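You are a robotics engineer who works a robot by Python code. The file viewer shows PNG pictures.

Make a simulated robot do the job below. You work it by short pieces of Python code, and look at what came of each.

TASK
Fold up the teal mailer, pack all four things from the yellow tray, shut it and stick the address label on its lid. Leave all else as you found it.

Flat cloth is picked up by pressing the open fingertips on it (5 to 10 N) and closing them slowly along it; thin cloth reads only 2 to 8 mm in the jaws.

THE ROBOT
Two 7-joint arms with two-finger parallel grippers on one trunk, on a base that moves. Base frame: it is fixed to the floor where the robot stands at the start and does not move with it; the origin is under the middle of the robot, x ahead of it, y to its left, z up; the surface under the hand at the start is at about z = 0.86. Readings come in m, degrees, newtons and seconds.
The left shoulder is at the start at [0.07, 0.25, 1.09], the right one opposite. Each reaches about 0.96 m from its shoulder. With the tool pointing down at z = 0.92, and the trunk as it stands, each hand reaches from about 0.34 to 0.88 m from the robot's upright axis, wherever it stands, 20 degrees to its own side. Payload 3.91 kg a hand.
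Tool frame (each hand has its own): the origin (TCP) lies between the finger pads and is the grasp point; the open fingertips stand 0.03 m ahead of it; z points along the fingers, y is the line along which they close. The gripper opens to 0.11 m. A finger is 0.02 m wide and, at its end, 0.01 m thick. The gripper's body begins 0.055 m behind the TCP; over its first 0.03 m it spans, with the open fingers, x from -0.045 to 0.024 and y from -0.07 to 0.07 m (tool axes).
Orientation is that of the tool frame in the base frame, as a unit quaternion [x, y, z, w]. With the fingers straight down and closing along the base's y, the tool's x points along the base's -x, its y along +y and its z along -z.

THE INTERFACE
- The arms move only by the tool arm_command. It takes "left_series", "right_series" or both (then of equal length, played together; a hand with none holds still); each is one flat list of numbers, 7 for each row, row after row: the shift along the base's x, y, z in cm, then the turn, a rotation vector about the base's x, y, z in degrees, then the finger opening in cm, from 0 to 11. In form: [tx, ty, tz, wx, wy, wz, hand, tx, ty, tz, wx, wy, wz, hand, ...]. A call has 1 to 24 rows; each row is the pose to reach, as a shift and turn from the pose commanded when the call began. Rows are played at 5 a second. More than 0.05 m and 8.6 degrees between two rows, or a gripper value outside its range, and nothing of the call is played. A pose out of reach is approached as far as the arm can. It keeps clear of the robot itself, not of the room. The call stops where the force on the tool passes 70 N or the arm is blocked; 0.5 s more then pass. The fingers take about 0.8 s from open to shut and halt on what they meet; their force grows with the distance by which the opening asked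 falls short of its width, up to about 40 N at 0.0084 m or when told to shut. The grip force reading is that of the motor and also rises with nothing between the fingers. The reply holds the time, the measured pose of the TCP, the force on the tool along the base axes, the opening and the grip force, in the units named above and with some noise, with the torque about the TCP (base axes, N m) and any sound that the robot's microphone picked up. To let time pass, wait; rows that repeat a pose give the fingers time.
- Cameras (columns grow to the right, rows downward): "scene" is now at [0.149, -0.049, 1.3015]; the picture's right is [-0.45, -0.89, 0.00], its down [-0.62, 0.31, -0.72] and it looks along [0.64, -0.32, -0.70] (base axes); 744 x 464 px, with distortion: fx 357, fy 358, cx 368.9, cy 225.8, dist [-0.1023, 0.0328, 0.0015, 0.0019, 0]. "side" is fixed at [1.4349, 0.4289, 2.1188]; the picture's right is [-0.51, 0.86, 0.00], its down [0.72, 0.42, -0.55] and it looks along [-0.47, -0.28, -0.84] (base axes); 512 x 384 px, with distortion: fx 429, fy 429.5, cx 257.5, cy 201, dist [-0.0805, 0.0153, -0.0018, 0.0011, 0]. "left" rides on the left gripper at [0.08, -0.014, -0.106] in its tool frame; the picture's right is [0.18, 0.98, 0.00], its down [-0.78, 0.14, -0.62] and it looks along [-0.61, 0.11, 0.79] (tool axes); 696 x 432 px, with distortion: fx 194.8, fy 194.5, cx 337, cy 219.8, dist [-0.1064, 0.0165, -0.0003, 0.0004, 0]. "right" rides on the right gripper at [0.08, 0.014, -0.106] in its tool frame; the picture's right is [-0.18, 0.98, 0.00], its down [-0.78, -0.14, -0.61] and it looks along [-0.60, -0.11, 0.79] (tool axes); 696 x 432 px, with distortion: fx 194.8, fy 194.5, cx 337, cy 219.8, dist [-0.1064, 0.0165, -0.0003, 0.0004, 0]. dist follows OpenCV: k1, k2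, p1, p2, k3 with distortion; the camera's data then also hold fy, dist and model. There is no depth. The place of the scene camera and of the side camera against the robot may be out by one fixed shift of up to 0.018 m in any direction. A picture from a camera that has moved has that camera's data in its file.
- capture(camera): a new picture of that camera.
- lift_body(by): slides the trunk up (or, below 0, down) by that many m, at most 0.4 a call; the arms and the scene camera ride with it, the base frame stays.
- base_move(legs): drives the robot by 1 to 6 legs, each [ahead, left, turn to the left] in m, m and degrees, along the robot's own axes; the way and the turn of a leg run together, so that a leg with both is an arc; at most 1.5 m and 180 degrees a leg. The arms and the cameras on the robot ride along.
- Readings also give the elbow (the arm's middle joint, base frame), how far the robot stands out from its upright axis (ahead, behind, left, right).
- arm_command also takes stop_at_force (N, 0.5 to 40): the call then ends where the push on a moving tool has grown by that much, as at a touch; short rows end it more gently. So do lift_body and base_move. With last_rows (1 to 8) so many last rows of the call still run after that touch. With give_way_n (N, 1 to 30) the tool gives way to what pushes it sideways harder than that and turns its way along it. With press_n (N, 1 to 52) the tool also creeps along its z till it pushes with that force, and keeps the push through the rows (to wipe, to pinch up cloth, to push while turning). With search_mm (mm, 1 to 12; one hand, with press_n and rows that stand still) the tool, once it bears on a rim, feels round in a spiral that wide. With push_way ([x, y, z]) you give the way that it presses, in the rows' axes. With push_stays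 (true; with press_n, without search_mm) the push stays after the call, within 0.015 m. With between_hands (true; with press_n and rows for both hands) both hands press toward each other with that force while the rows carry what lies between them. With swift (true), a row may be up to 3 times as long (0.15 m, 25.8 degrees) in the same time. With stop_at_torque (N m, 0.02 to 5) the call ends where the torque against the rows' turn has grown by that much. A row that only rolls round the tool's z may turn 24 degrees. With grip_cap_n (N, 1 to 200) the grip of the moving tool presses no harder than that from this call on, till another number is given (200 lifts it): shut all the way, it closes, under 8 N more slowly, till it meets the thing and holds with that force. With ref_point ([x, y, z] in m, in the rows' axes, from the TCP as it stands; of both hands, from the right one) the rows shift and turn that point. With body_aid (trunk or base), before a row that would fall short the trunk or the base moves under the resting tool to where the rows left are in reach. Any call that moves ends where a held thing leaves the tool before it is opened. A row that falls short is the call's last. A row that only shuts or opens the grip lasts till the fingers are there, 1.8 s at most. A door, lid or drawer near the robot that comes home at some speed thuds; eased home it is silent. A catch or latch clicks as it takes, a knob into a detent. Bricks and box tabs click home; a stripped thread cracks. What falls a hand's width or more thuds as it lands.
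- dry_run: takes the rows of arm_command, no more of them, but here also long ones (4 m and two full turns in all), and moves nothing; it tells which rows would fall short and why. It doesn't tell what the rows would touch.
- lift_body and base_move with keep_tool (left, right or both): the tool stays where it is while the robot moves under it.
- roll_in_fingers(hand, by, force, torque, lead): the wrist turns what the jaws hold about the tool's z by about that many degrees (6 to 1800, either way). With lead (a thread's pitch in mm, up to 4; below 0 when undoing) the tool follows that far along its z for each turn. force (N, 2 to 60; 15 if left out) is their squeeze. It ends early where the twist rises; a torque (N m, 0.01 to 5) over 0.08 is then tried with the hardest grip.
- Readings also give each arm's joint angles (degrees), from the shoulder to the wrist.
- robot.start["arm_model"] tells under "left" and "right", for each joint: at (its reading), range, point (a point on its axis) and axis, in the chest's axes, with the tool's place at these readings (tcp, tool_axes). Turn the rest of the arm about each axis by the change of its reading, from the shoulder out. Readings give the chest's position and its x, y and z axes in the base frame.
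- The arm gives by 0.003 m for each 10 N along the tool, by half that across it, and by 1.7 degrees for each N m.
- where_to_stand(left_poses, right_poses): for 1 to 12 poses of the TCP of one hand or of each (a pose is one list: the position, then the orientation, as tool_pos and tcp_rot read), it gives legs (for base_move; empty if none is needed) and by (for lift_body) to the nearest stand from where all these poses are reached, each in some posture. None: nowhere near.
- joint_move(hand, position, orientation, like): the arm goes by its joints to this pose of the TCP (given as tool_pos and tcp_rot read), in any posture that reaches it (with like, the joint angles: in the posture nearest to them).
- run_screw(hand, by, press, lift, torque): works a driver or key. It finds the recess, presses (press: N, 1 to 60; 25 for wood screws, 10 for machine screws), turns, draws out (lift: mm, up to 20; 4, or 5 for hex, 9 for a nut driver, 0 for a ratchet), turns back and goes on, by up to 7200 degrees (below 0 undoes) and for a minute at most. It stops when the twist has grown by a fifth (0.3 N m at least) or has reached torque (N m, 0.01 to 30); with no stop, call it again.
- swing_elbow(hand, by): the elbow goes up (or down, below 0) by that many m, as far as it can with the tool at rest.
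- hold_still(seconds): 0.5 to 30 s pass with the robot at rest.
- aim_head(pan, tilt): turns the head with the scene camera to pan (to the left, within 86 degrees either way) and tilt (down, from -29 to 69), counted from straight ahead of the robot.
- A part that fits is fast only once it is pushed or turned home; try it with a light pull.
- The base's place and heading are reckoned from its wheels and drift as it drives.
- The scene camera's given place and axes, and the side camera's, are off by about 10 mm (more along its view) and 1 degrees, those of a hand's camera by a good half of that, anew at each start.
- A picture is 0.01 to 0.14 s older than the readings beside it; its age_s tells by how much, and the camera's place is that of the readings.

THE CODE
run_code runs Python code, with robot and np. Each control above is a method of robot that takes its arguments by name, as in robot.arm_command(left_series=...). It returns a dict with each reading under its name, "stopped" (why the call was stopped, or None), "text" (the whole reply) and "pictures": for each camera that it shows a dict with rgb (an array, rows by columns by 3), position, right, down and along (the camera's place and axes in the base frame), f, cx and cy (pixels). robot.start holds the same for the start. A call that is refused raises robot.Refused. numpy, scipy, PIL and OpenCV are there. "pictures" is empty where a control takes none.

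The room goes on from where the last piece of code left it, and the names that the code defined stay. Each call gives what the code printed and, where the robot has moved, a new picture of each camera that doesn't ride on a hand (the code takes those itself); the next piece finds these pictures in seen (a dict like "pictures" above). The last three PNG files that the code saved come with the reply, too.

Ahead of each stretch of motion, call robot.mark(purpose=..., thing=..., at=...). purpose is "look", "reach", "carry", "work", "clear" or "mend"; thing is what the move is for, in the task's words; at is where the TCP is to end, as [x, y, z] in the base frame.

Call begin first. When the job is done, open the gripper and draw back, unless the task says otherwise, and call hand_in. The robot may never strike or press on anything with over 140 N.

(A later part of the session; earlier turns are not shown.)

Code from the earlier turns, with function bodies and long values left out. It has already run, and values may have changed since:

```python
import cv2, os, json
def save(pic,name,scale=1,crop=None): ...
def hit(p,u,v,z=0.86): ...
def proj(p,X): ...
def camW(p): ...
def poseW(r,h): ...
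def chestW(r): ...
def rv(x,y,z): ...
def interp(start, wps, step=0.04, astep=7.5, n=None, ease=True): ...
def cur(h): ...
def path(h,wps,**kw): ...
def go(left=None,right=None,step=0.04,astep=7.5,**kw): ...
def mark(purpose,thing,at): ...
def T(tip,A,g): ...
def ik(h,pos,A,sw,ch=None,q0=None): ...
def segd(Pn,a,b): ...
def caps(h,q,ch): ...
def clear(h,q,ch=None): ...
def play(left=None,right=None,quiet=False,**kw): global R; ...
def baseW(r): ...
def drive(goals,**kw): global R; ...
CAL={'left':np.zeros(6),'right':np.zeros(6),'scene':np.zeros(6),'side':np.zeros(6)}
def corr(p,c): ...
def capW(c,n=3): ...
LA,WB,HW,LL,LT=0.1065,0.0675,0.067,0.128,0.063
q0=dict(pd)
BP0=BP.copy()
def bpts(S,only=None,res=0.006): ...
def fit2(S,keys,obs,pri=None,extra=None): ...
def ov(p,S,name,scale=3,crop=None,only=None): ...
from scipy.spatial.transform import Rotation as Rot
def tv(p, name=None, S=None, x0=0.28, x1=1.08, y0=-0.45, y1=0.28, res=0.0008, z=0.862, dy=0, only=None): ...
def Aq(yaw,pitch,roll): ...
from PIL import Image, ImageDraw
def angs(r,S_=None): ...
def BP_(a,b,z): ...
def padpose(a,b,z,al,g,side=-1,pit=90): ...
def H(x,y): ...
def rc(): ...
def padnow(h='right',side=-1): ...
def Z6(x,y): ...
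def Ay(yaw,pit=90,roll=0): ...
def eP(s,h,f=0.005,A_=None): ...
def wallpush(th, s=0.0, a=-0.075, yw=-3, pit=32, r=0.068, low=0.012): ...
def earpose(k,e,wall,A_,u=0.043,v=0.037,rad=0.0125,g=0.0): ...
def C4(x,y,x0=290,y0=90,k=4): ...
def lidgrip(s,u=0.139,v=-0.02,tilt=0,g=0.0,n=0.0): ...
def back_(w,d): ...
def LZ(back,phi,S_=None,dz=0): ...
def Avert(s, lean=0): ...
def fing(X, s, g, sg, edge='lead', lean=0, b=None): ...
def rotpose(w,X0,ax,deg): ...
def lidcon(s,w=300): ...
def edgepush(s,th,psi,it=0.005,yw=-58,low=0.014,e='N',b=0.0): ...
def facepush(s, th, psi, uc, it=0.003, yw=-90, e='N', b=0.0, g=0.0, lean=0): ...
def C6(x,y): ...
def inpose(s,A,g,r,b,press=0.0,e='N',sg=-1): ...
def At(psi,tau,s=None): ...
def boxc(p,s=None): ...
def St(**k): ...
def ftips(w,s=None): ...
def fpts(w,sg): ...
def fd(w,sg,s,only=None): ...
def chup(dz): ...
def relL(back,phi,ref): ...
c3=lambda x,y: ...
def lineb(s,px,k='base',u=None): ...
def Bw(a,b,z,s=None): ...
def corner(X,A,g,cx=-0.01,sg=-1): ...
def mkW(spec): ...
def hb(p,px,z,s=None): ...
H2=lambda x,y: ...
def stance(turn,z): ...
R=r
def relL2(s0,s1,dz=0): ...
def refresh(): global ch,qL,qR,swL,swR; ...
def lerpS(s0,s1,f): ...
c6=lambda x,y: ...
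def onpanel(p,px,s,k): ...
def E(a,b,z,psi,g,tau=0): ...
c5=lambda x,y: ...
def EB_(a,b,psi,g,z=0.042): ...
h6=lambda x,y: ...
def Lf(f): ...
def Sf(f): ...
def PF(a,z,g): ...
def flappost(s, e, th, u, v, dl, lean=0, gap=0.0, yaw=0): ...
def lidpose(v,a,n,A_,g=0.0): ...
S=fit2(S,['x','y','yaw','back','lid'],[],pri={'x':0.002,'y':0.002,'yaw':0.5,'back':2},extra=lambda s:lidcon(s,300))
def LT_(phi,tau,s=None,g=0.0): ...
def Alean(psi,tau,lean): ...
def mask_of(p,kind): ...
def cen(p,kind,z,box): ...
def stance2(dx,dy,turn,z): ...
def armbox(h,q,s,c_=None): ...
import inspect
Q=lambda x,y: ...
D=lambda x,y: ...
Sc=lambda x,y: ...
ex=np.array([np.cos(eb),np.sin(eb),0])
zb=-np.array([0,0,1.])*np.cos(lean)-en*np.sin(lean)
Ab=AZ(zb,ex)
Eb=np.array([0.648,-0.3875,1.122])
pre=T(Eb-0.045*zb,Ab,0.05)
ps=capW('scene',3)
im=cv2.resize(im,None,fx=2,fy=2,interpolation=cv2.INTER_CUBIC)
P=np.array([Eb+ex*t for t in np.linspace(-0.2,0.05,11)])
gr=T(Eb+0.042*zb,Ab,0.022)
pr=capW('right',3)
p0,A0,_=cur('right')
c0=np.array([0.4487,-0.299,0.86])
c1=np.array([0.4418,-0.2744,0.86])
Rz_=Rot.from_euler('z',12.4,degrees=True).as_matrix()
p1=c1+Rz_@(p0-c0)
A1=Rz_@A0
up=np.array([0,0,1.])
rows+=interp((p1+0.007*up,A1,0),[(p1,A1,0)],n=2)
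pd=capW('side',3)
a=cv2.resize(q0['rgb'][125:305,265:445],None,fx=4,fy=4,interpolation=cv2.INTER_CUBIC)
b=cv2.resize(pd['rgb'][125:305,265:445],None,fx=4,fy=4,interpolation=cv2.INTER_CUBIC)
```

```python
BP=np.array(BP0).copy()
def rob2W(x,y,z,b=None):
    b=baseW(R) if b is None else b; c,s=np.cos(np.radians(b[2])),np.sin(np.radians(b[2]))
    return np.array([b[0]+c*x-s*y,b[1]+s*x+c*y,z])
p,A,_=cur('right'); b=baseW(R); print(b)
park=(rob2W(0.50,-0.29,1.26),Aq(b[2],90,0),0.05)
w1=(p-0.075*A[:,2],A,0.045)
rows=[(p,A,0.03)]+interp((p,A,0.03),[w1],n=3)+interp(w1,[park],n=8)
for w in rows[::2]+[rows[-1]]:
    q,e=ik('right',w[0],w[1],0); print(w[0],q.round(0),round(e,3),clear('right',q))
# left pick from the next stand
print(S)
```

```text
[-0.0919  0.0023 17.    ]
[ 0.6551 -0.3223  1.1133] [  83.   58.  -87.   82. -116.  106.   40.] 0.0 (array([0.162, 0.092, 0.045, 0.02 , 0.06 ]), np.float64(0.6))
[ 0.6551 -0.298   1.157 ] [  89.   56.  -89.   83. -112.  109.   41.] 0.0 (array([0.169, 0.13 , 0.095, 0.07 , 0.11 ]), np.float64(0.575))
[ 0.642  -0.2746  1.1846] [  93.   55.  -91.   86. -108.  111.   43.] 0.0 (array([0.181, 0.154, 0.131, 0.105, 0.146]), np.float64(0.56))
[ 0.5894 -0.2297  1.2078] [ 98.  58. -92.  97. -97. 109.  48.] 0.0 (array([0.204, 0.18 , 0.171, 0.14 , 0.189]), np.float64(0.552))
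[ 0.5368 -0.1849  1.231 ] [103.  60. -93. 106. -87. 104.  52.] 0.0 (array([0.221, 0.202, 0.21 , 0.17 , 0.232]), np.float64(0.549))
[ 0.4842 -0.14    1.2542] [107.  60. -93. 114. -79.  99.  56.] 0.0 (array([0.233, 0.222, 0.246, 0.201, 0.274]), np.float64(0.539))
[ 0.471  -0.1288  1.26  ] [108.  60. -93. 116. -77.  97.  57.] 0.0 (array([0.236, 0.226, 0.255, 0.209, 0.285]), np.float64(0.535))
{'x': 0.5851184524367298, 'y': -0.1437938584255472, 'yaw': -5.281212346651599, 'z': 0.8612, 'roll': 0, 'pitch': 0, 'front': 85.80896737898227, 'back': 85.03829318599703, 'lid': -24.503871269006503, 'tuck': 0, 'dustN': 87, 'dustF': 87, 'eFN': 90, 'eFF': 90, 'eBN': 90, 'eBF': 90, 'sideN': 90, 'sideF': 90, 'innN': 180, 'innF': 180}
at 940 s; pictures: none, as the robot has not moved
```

```python
def chAt(b,z):
    p,M=chestW(R); b0=baseW(R); Q=rv(0,0,b[2]-b0[2]); pp=np.r_[b[:2],0]+Q@(p-np.r_[b0[:2],0]); pp[2]=z; return (pp,Q@M)
for by in (-0.2,-0.3,-0.38):
    ch=chAt(np.array([-0.09,by,0]),1.33)
    w=T(Bw(-0.102,-0.043,0.038),At(90,8),0.03)
    for sw in (0,20):
        q,e=ik('left',w[0],w[1],sw,ch=ch,q0=[60,40,-80,100,80,-80,-20]); print(by,sw,w[1][:,2].round(2),w[1][:,0].round(2),q.round(0),round(e,3),clear('left',q,ch),armbox('left',q,S,ch))
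mark('clear','instruction board',park[0])
play(right=rows)
```

```text
-0.2 0 [ 0.01  0.14 -0.99] [0.09 0.99 0.14] [  74.   14. -100.   85.   72.  -83.  -21.] 0.0 (array([0.381, 0.044, 0.054, 0.077, 0.177]), np.float64(0.409)) 0.062
-0.2 20 [ 0.01  0.14 -0.99] [0.09 0.99 0.14] [  86.   10. -118.   85.   86.  -69.  -18.] 0.0 (array([0.374, 0.044, 0.054, 0.077, 0.177]), np.float64(0.411)) 0.068
-0.3 0 [ 0.01  0.14 -0.99] [0.09 0.99 0.14] [ 72.  27. -98.  93.  69. -83. -26.] 0.0 (array([0.369, 0.044, 0.054, 0.077, 0.177]), np.float64(0.44)) 0.067
-0.3 20 [ 0.01  0.14 -0.99] [0.09 0.99 0.14] [  87.   23. -118.   93.   82.  -68.  -22.] 0.0 (array([0.364, 0.044, 0.054, 0.077, 0.177]), np.float64(0.435)) 0.068
-0.38 0 [ 0.01  0.14 -0.99] [0.09 0.99 0.14] [ 70.  38. -94.  96.  67. -82. -33.] 0.0 (array([0.353, 0.044, 0.054, 0.077, 0.177]), np.float64(0.481)) 0.068
-0.38 20 [ 0.01  0.14 -0.99] [0.09 0.99 0.14] [  87.   33. -118.   96.   79.  -68.  -28.] 0.0 (array([0.35 , 0.044, 0.054, 0.077, 0.177]), np.float64(0.469)) 0.068
t 943.3 stopped: None
  right tcp [ 0.4709 -0.1296  1.2582] tip [ 0.4709 -0.1296  1.2282] z [ 0.  0. -1.] F [-0.4  0.1 -0.3] T [-0.03  0.01  0.01] w 0.0497 gf 0.1 
     elbow [ 0.35 -0.47  1.39] [105.4, 60.1, -89.5, 116.4, -77.0, 98.6, 57.6]
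  >> right joints allow a turn about the tool's z of: [110.0, -230.0]
at 943 s; pictures: scene, side
```

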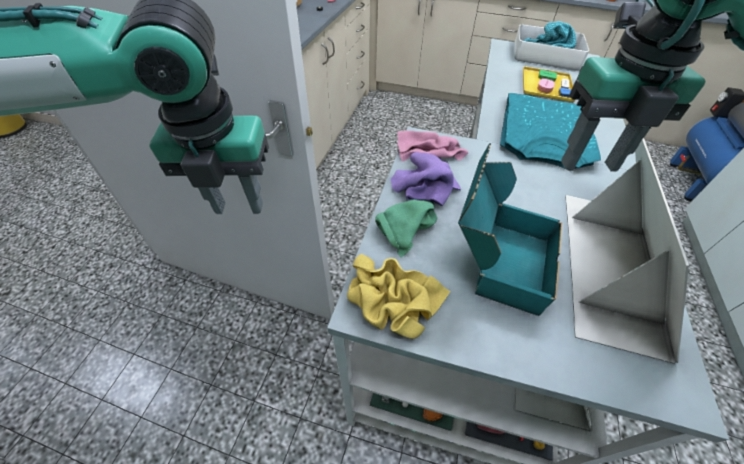

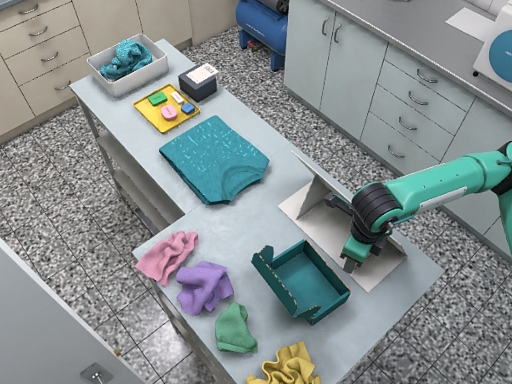

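```python
mark('reach','teal mailer',T(Bw(-0.102,-0.043,0.038),At(90,8),0.03)[0])
drive([(-0.09,-0.27,0)])
ps=capW('scene',3); pl=capW('left',3)
```

```text
t 945.6 stopped: None
  left tcp [ 0.3806 -0.1006  1.2025] tip [ 0.3832 -0.1007  1.1726] z [ 0.09 -0.   -1.  ] F [-0.3  0.1  0.1] T [0.01 0.   0.01] w 0.0402 gf 0.1 
     elbow [0.27 0.26 1.39] [102.0, 46.6, -93.1, 125.1, 94.9, -88.6, -101.7]
  right tcp [ 0.4098 -0.559   1.2572] tip [ 0.4098 -0.5589  1.2272] z [-0.  0. -1.] F [-1.1  0.5 -0.5] T [-0.02  0.   -0.03] w 0.0497 gf 0.1 
     elbow [ 0.19 -0.86  1.39] [105.4, 60.2, -89.5, 116.5, -77.0, 98.7, 57.6]
base [-0.0896 -0.2688  0.2   ]
at 946 s; pictures: scene, side
```

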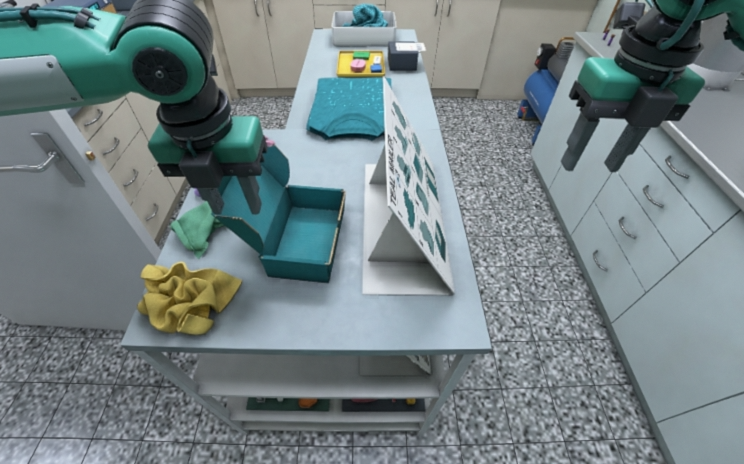

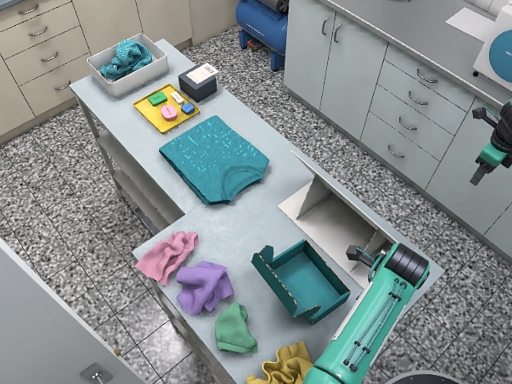

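```python
S=St(lid=-25,tuck=44)if False else dict(S,tuck=44)
ov(ps,S,'s.png',6,(200,130,380,300)); ov(pl,S,'h.png',2)
```

```text
at 946 s; pictures: s.png, h.png
```

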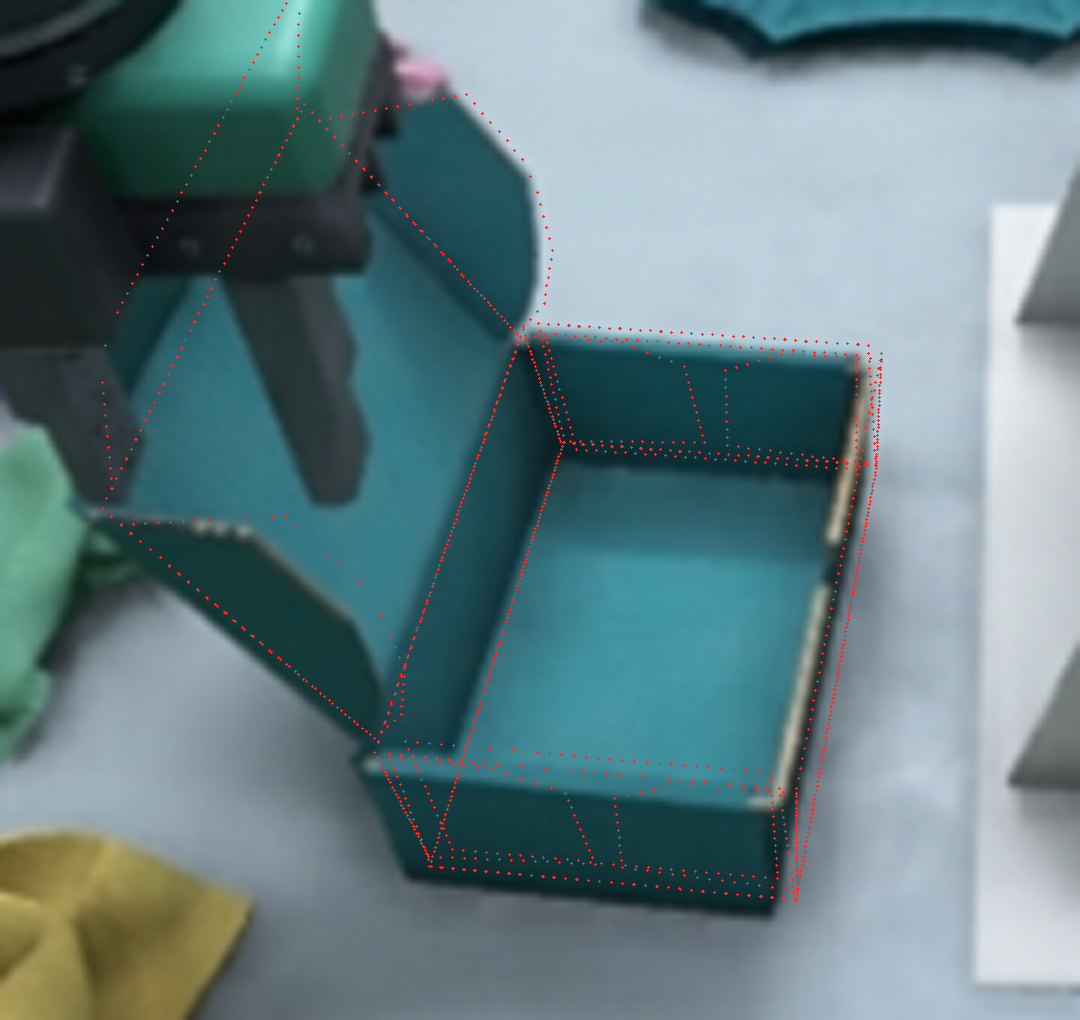

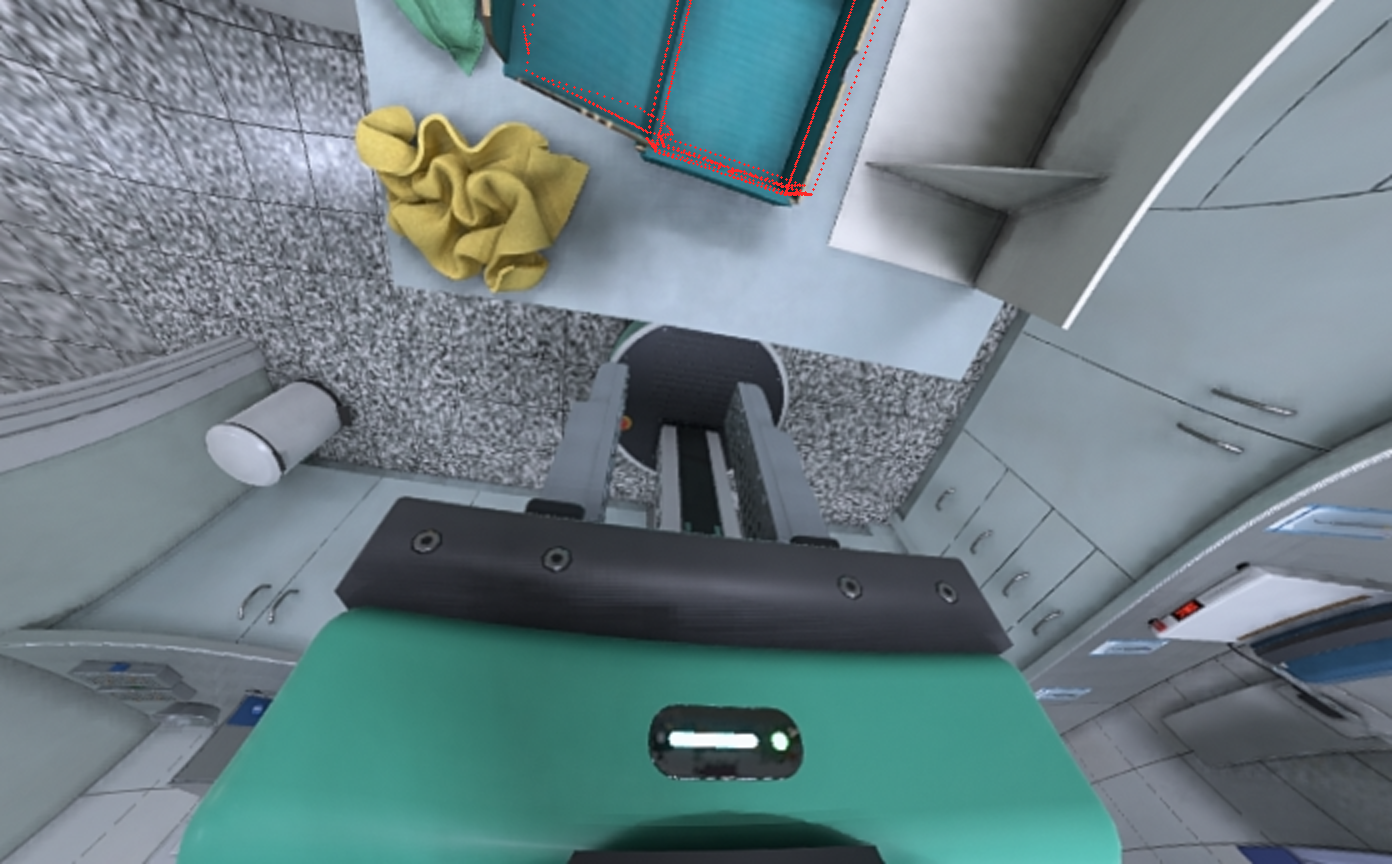

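```python
C6=lambda x,y:(200+(x+.5)/6-.5,130+(y+.5)/6-.5)
H2=lambda x,y:((x+.5)/2-.5,(y+.5)/2-.5)
obs=[(ps,'base',(-LA-0.001,-WB-0.001,-0.001),C6(775,915),1),(ps,'base',(-LA-0.001,WB+0.001,-0.001),C6(408,878),1),
     (ps,'front',(0.067,0.1045,0),C6(862,360),1),(ps,'front',(0.067,-0.1045,0),C6(780,803),1),
     (pl,'front',(0.067,-0.1045,0),H2(798,202),1),(pl,'back',(0.067,-0.1045,0),H2(642,148),1),
     (ps,'lid',(0.128,-0.1,0),C6(88,514),1),(pl,'lid',(0.128,-0.1,0),H2(506,73),1)]
S=fit2(S,['x','y','yaw','front','back','lid'],obs,pri={'front':2,'back':2})
dxy=np.array([S['x']-0.5851,S['y']+0.1438,0]); BP=np.array(BP0)+dxy+np.array([0.001,0.003,0])
print('board',[hit(pl,*H2(*p),0.863) for p in [(830,243),(975,287)]], hit(pl,*H2(1067,327),1.122), BP[BP[:,2].argmax()], BP[:,0].min())
Ag=At(90,8)
g_=T(Bw(-0.102,-0.043,0.036),Ag,0.034); pre=T(Bw(-0.102,-0.043,0.036)-0.075*Ag[:,2],Ag,0.034)
p,A,_=cur('left')
mid=T(Bw(-0.125,-0.03,0.23),At(65,3),0.036)
rows=path('left',[mid,pre])
q=None
for w in rows+[g_]:
    q,e=ik('left',w[0],w[1],10,q0=q); 
    B=bpts(S); C=caps('left',q,chestW(R))
    print(w[0],q.round(0),round(e,2),clear('left',q)[0],[round(segd(B,a,b)-r_,3) for a,b,r_ in C])
```

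```text
{'x': 0.5794, 'y': -0.1394, 'yaw': -6.434, 'front': 86.9243, 'back': 87.1887, 'lid': -30.1683}
res [ 0.5  0.7 -0.2  0.1  1.4  1.  -1.5  0.3  1.  -1.  -0.7 -2.6 -2.8  1.4
  1.9  0.7  0.6  1.1]
board [array([ 0.4387, -0.2629,  0.863 ]), array([ 0.4343, -0.4537,  0.863 ])] [ 0.4361 -0.3049  1.122 ] [ 0.4203 -0.3026  1.135 ] 0.4203345627000265
[ 0.3849 -0.104   1.1976] [ 108.   45. -101.  124.   97.  -83.  -99.] 0.0 [0.483 0.265 0.223 0.176 0.245] [np.float64(0.405), np.float64(0.281), np.float64(0.232), np.float64(0.205), np.float64(0.22)]
[ 0.3934 -0.1107  1.1879] [ 106.   43. -101.  122.   96.  -83.  -92.] 0.0 [0.48  0.25  0.209 0.161 0.239] [np.float64(0.393), np.float64(0.27), np.float64(0.223), np.float64(0.198), np.float64(0.208)]
[ 0.4019 -0.1174  1.1782] [ 105.   41. -101.  120.   95.  -84.  -85.] 0.0 [0.476 0.236 0.196 0.147 0.233] [np.float64(0.381), np.float64(0.26), np.float64(0.215), np.float64(0.191), np.float64(0.196)]
[ 0.4104 -0.1241  1.1684] [ 103.   40. -101.  118.   94.  -84.  -78.] 0.0 [0.472 0.223 0.183 0.134 0.227] [np.float64(0.369), np.float64(0.249), np.float64(0.206), np.float64(0.185), np.float64(0.185)]
[ 0.4189 -0.1308  1.1587] [ 102.   38. -101.  116.   93.  -84.  -72.] 0.0 [0.467 0.21  0.171 0.123 0.222] [np.float64(0.356), np.float64(0.239), np.float64(0.199), np.float64(0.18), np.float64(0.175)]
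[ 0.4274 -0.1376  1.149 ] [ 101.   36. -102.  113.   93.  -84.  -65.] 0.0 [0.461 0.197 0.158 0.113 0.216] [np.float64(0.343), np.float64(0.229), np.float64(0.192), np.float64(0.176), np.float64(0.165)]
[ 0.4359 -0.1443  1.1392] [  99.   35. -102.  111.   93.  -84.  -59.] 0.0 [0.455 0.185 0.147 0.103 0.21 ] [np.float64(0.331), np.float64(0.219), np.float64(0.185), np.float64(0.173), np.float64(0.155)]
[ 0.4444 -0.151   1.1295] [  98.   33. -102.  109.   92.  -83.  -53.] 0.0 [0.449 0.173 0.135 0.094 0.204] [np.float64(0.319), np.float64(0.21), np.float64(0.18), np.float64(0.167), np.float64(0.147)]
[ 0.4525 -0.1579  1.1164] [  97.   32. -102.  106.   92.  -83.  -46.] 0.0 [0.441 0.158 0.121 0.084 0.195] [np.float64(0.305), np.float64(0.198), np.float64(0.174), np.float64(0.159), np.float64(0.136)]
[ 0.4579 -0.1657  1.0835] [  94.   29. -103.  104.   88.  -82.  -39.] 0.0 [0.428 0.124 0.095 0.064 0.178] [np.float64(0.28), np.float64(0.175), np.float64(0.154), np.float64(0.141), np.float64(0.117)]
[ 0.4634 -0.1735  1.0506] [  91.   27. -105.  102.   85.  -81.  -32.] 0.0 [0.412 0.091 0.072 0.053 0.162] [np.float64(0.255), np.float64(0.153), np.float64(0.137), np.float64(0.127), np.float64(0.103)]
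[ 0.4689 -0.1813  1.0176] [  88.   25. -106.   98.   82.  -81.  -25.] 0.0 [0.395 0.061 0.056 0.052 0.151] [np.float64(0.23), np.float64(0.133), np.float64(0.124), np.float64(0.117), np.float64(0.087)]
[ 0.4716 -0.1852  1.0012] [  86.   23. -106.   97.   81.  -80.  -21.] 0.0 [0.385 0.046 0.048 0.056 0.147] [np.float64(0.218), np.float64(0.123), np.float64(0.119), np.float64(0.113), np.float64(0.078)]
[ 0.4728 -0.1748  0.9269] [  80.   23. -109.   92.   76.  -75.  -22.] 0.0 [0.371 0.044 0.054 0.075 0.177] [np.float64(0.189), np.float64(0.076), np.float64(0.066), np.float64(0.039), np.float64(0.024)]
at 946 s; pictures: none, as the robot has not moved
```

```python
mark('reach','teal mailer',g_[0])
play(left=rows)
pl=capW('left',3); ps=capW('scene',3)
ov(pl,S,'h.png',2); ov(ps,S,'s.png',5,(200,110,420,310))
```

```text
t 948.7 stopped: None
  left tcp [ 0.47  -0.184  0.999] tip [ 0.4704 -0.1798  0.9693] z [ 0.02  0.14 -0.99] F [ 0.4  0.2 -0.6] T [-0.04 -0.    0.02] w 0.0351 gf 0.1 
     elbow [0.35 0.13 1.3 ] [85.6, 23.8, -105.5, 97.7, 80.2, -81.0, -20.6]
  >> left joints allow a turn about the tool's z of: [150.0, -210.0]
at 949 s; pictures: scene, side, h.png, s.png
```

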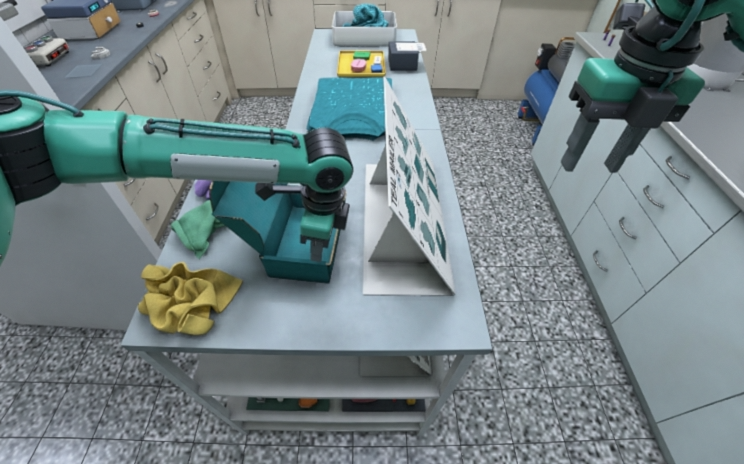

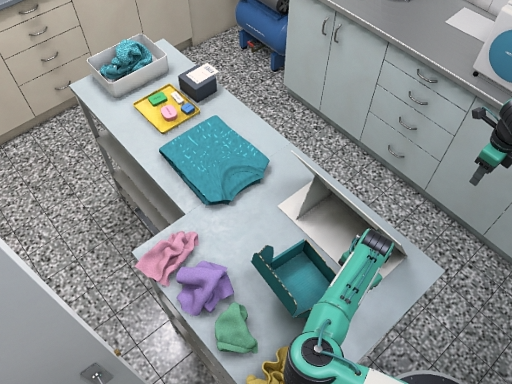

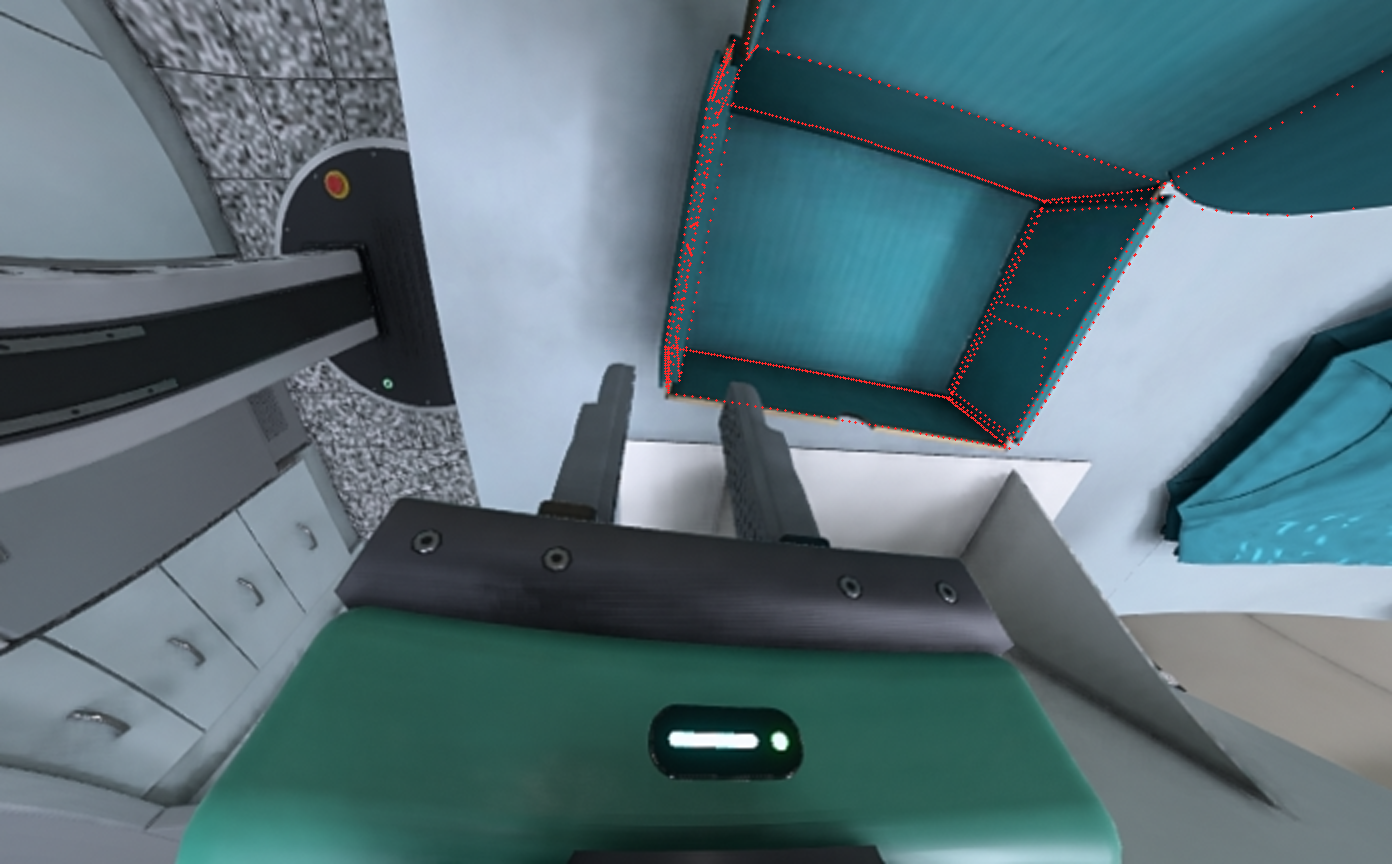

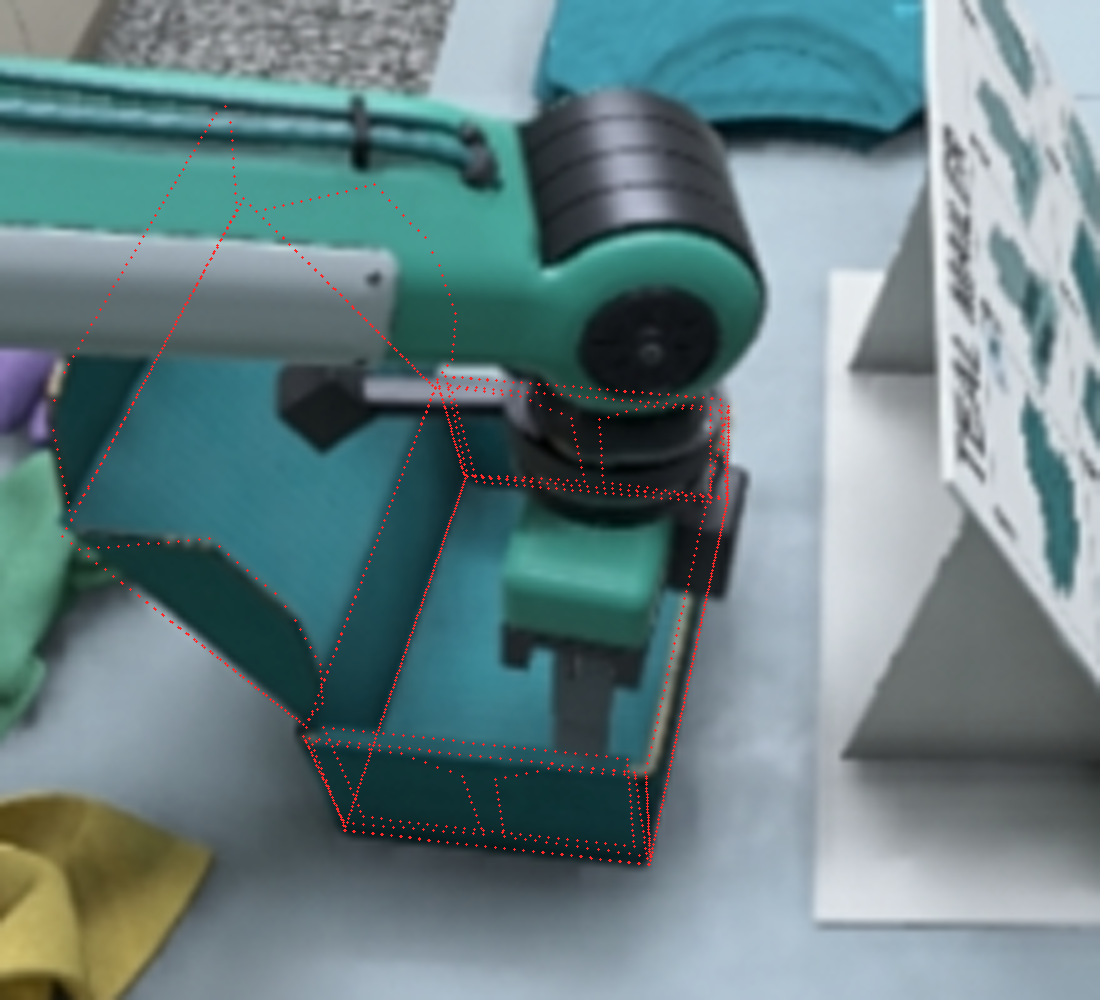

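```python
g_=T(Bw(-0.104,-0.043,0.036),Ag,0.028)
rows=interp(cur('left'),[g_],n=5)+[(g_[0],Ag,0.0)]
play(left=rows,grip_cap_n=14)
S0c=dict(S); G0=poseW(R,'left')
pl=capW('left',3); ov(pl,S,'h.png',2)
```

```text
t 952.4 stopped: None
  left tcp [ 0.4724 -0.1744  0.9276] tip [ 0.473  -0.1701  0.8979] z [ 0.02  0.14 -0.99] F [ 0.  -0.4  2.7] T [-0.    0.01  0.  ] w 0.0093 gf 15.1 
     elbow [0.35 0.13 1.26] [79.4, 23.0, -107.9, 93.0, 74.7, -76.4, -22.1]
  >> left joints allow a turn about the tool's z of: [150.0, -200.0]
at 952 s; pictures: scene, side, h.png
```

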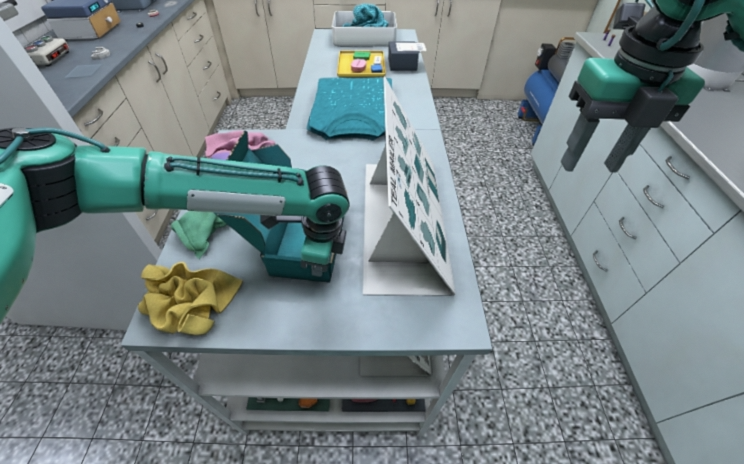

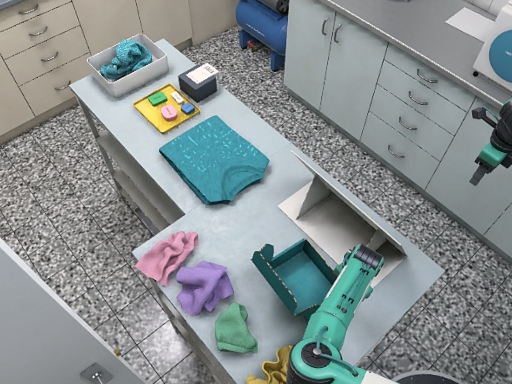

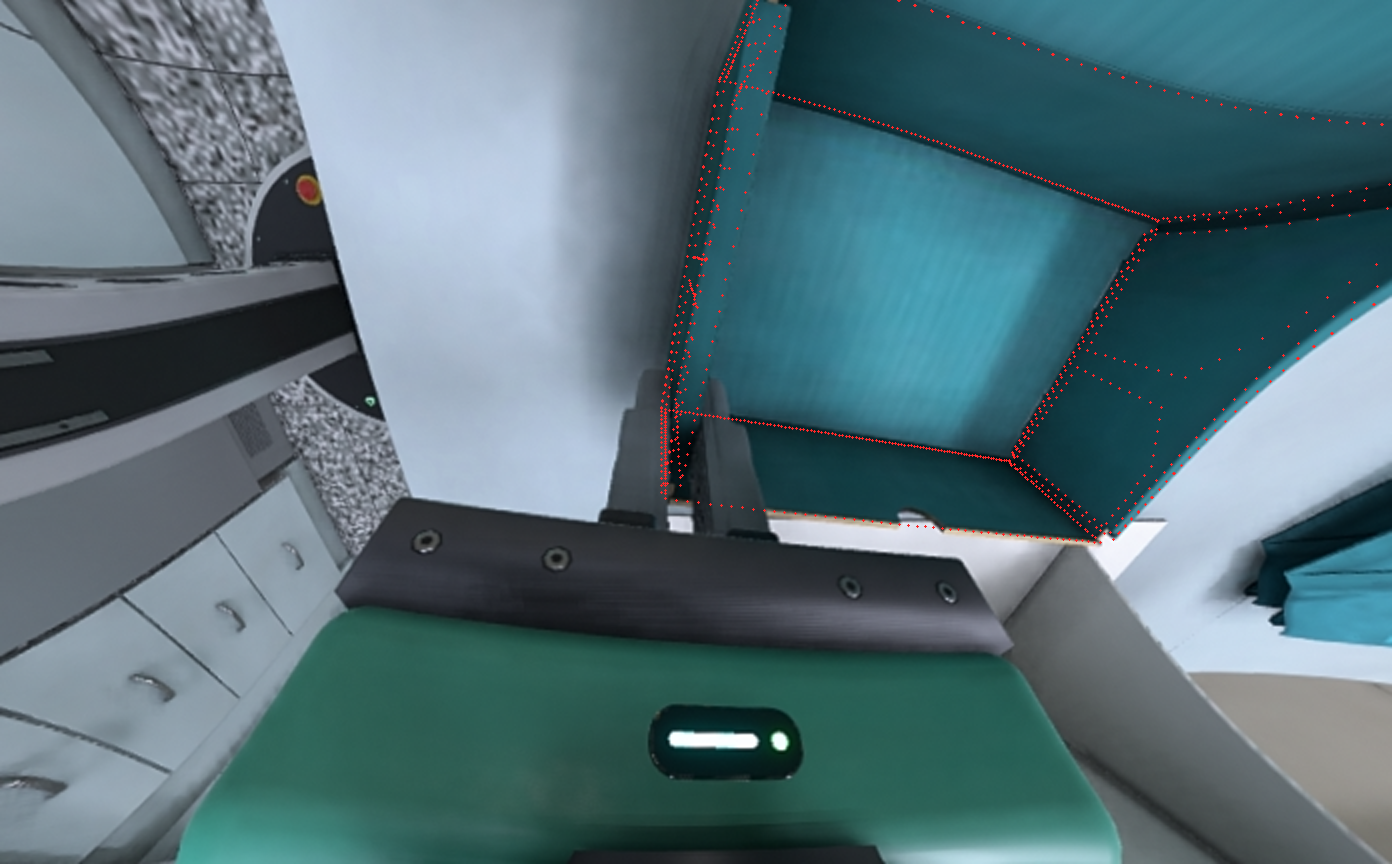

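```python
def held(Sref,Gref,Gnow):
    Q=Gnow[1]@Gref[1].T; o=Gnow[0]+Q@(np.array([Sref['x'],Sref['y'],Sref['z']])-Gref[0])
    M=Q@rv(0,0,Sref['yaw'])@rv(Sref['roll'],Sref['pitch'],0)
    yaw=np.degrees(np.arctan2(M[1,0],M[0,0])); rr=np.degrees(Rot.from_matrix(rv(0,0,-yaw)@M).as_rotvec())
    return dict(Sref,x=o[0],y=o[1],z=o[2],yaw=yaw+rr[2],roll=rr[0],pitch=rr[1])
mark('carry','teal mailer',[1.13,-0.48,0.927])
p,A,_=cur('left')
play(left=interp((p,A,0),[(p+np.array([-0.002,0.002,0.05]),A,0)],n=4))
pl=capW('left',3); Sh=held(S0c,G0,poseW(R,'left')); ov(pl,Sh,'h.png',2)
```

```text
t 953.6 stopped: None
  left tcp [ 0.47   -0.1739  0.9774] tip [ 0.4705 -0.1696  0.9477] z [ 0.01  0.14 -0.99] F [-0.1 -0.1 -0.6] T [-0.03  0.07 -0.01] w 0.0093 gf 14.0 
     elbow [0.35 0.13 1.29] [83.8, 24.6, -106.2, 97.0, 78.6, -79.7, -21.7]
  >> left joints allow a turn about the tool's z of: [150.0, -200.0]
at 954 s; pictures: scene, side, h.png
```

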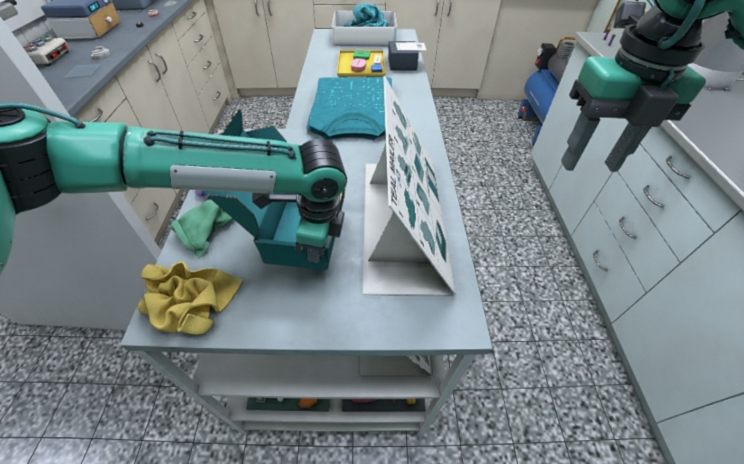

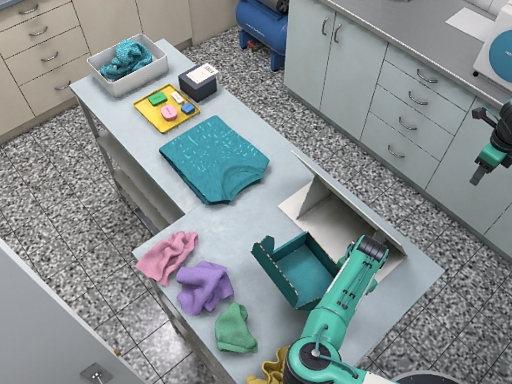

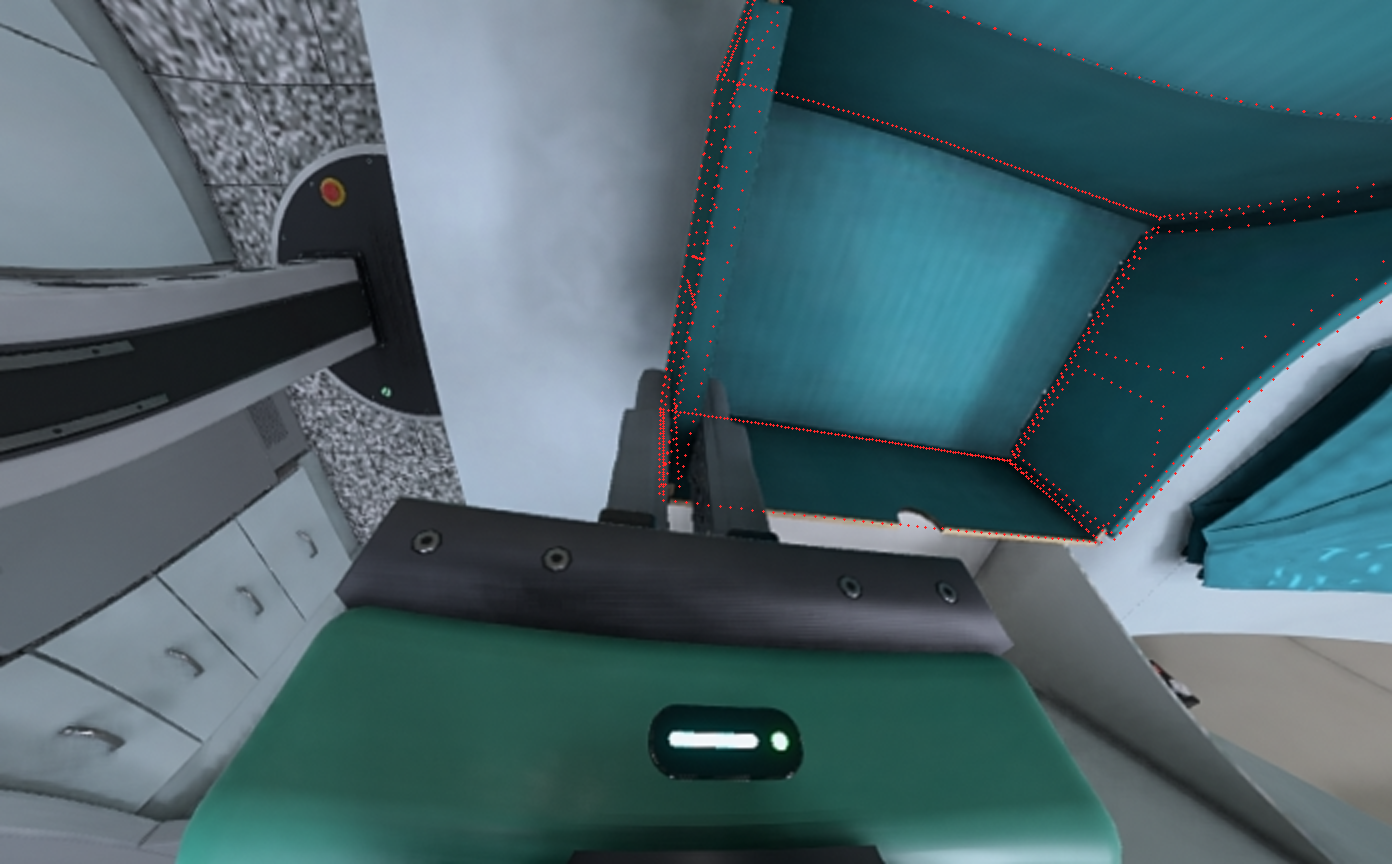

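```python
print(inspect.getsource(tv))
pd=capW('side',4); ps=capW('scene',4)
tv(pd,'d.png',None,0.8,1.8,-0.6,0.05,0.001,0.86,-0.022) if False else None
save(pd,'d.png',7,(120,40,300,220)); save(ps,'s.png',8,(290,20,450,150))
print(type(robot.start['pictures']), robot.start['pictures'].keys())
```

```text
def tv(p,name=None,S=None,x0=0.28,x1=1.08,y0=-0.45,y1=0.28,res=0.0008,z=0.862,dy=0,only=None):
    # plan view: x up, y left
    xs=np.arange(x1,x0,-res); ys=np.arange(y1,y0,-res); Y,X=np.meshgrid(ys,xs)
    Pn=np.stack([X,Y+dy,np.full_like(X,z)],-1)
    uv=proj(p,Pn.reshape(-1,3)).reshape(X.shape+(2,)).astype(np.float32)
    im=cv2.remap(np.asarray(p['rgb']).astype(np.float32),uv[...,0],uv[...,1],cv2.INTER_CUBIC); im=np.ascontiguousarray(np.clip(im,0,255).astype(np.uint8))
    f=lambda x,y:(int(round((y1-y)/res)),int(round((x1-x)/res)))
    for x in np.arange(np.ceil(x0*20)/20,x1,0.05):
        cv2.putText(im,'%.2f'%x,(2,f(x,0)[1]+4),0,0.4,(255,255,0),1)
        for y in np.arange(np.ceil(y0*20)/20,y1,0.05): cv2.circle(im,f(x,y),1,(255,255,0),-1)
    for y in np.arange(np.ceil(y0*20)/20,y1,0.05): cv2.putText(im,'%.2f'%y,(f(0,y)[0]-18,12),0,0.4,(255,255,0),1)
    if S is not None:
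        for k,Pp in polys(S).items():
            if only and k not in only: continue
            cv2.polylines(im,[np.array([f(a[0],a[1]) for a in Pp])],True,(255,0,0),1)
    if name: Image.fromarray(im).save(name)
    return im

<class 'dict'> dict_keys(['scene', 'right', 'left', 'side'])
at 954 s; pictures: d.png, s.png
```

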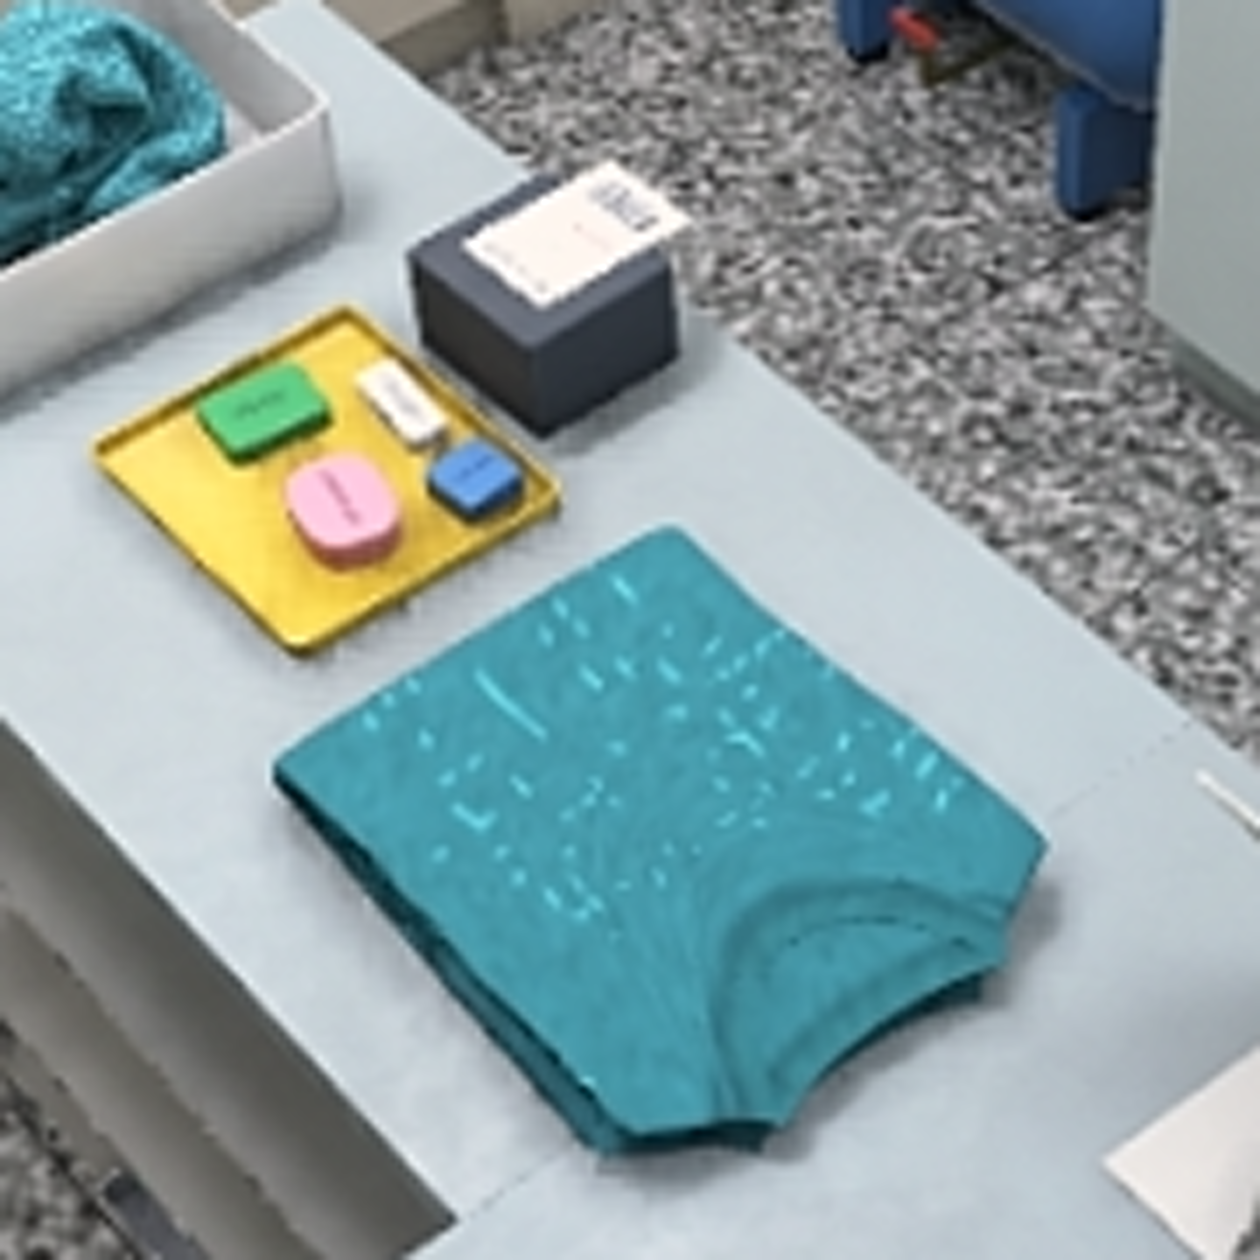

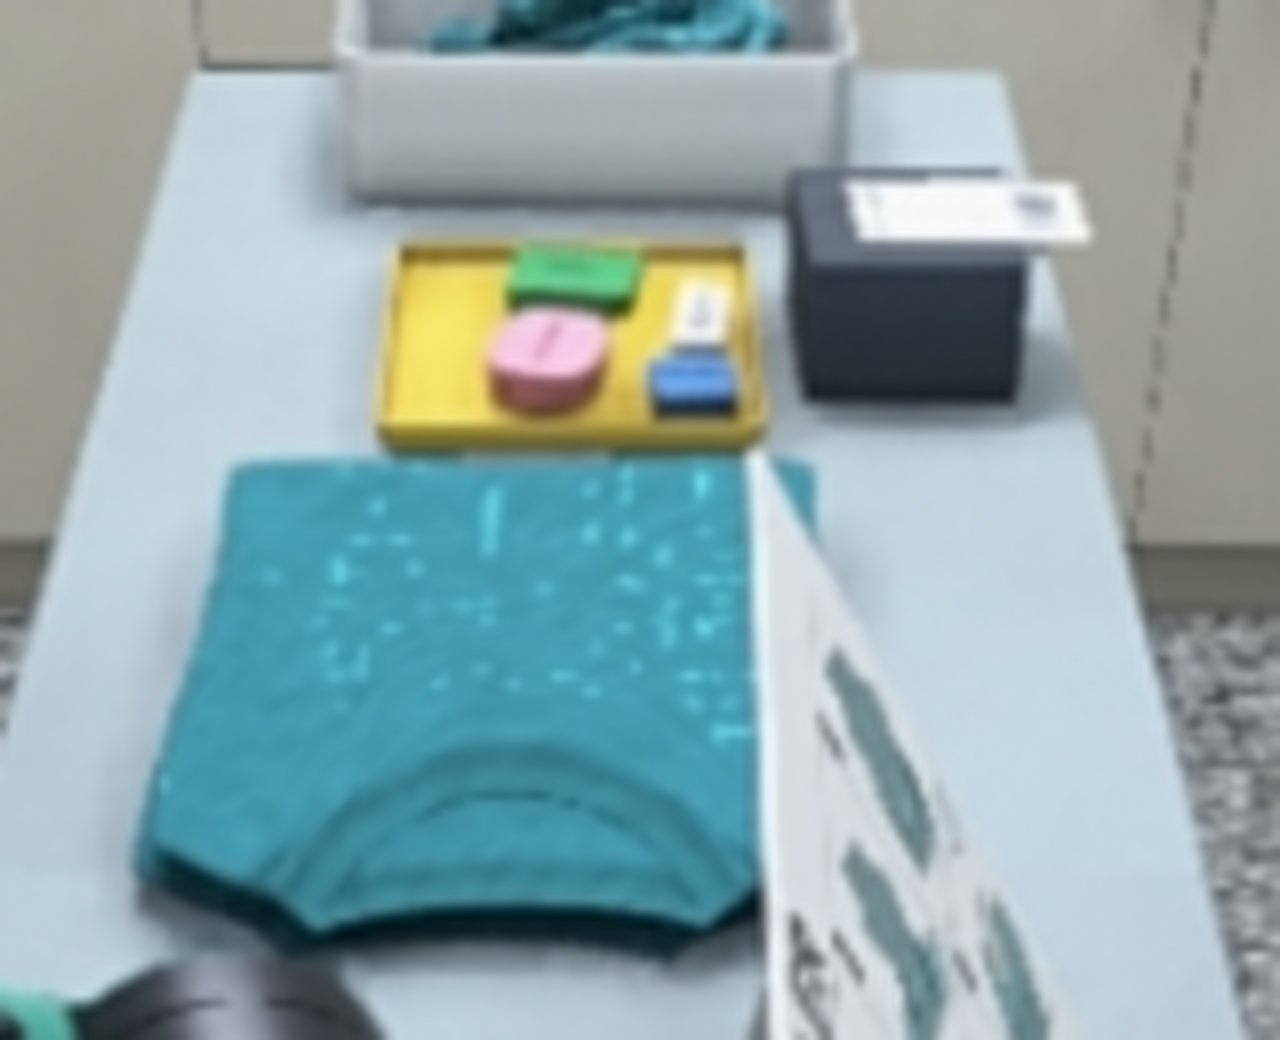

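```python
s0=corr(camW(robot.start['pictures']['scene']),CAL['scene'])
print(s0['position'])
a=tv(s0,None,None,0.85,1.8,-0.6,0.0,0.001,0.862)
b=tv(pd,None,None,0.85,1.8,-0.6,0.0,0.001,0.862,dy=0.022)
Image.fromarray(np.hstack([a,b])).save('d.png')
save(s0,'s.png',2)
```

```text
[ 1.1554 -0.7343  1.286 ]
at 954 s; pictures: d.png, s.png
```

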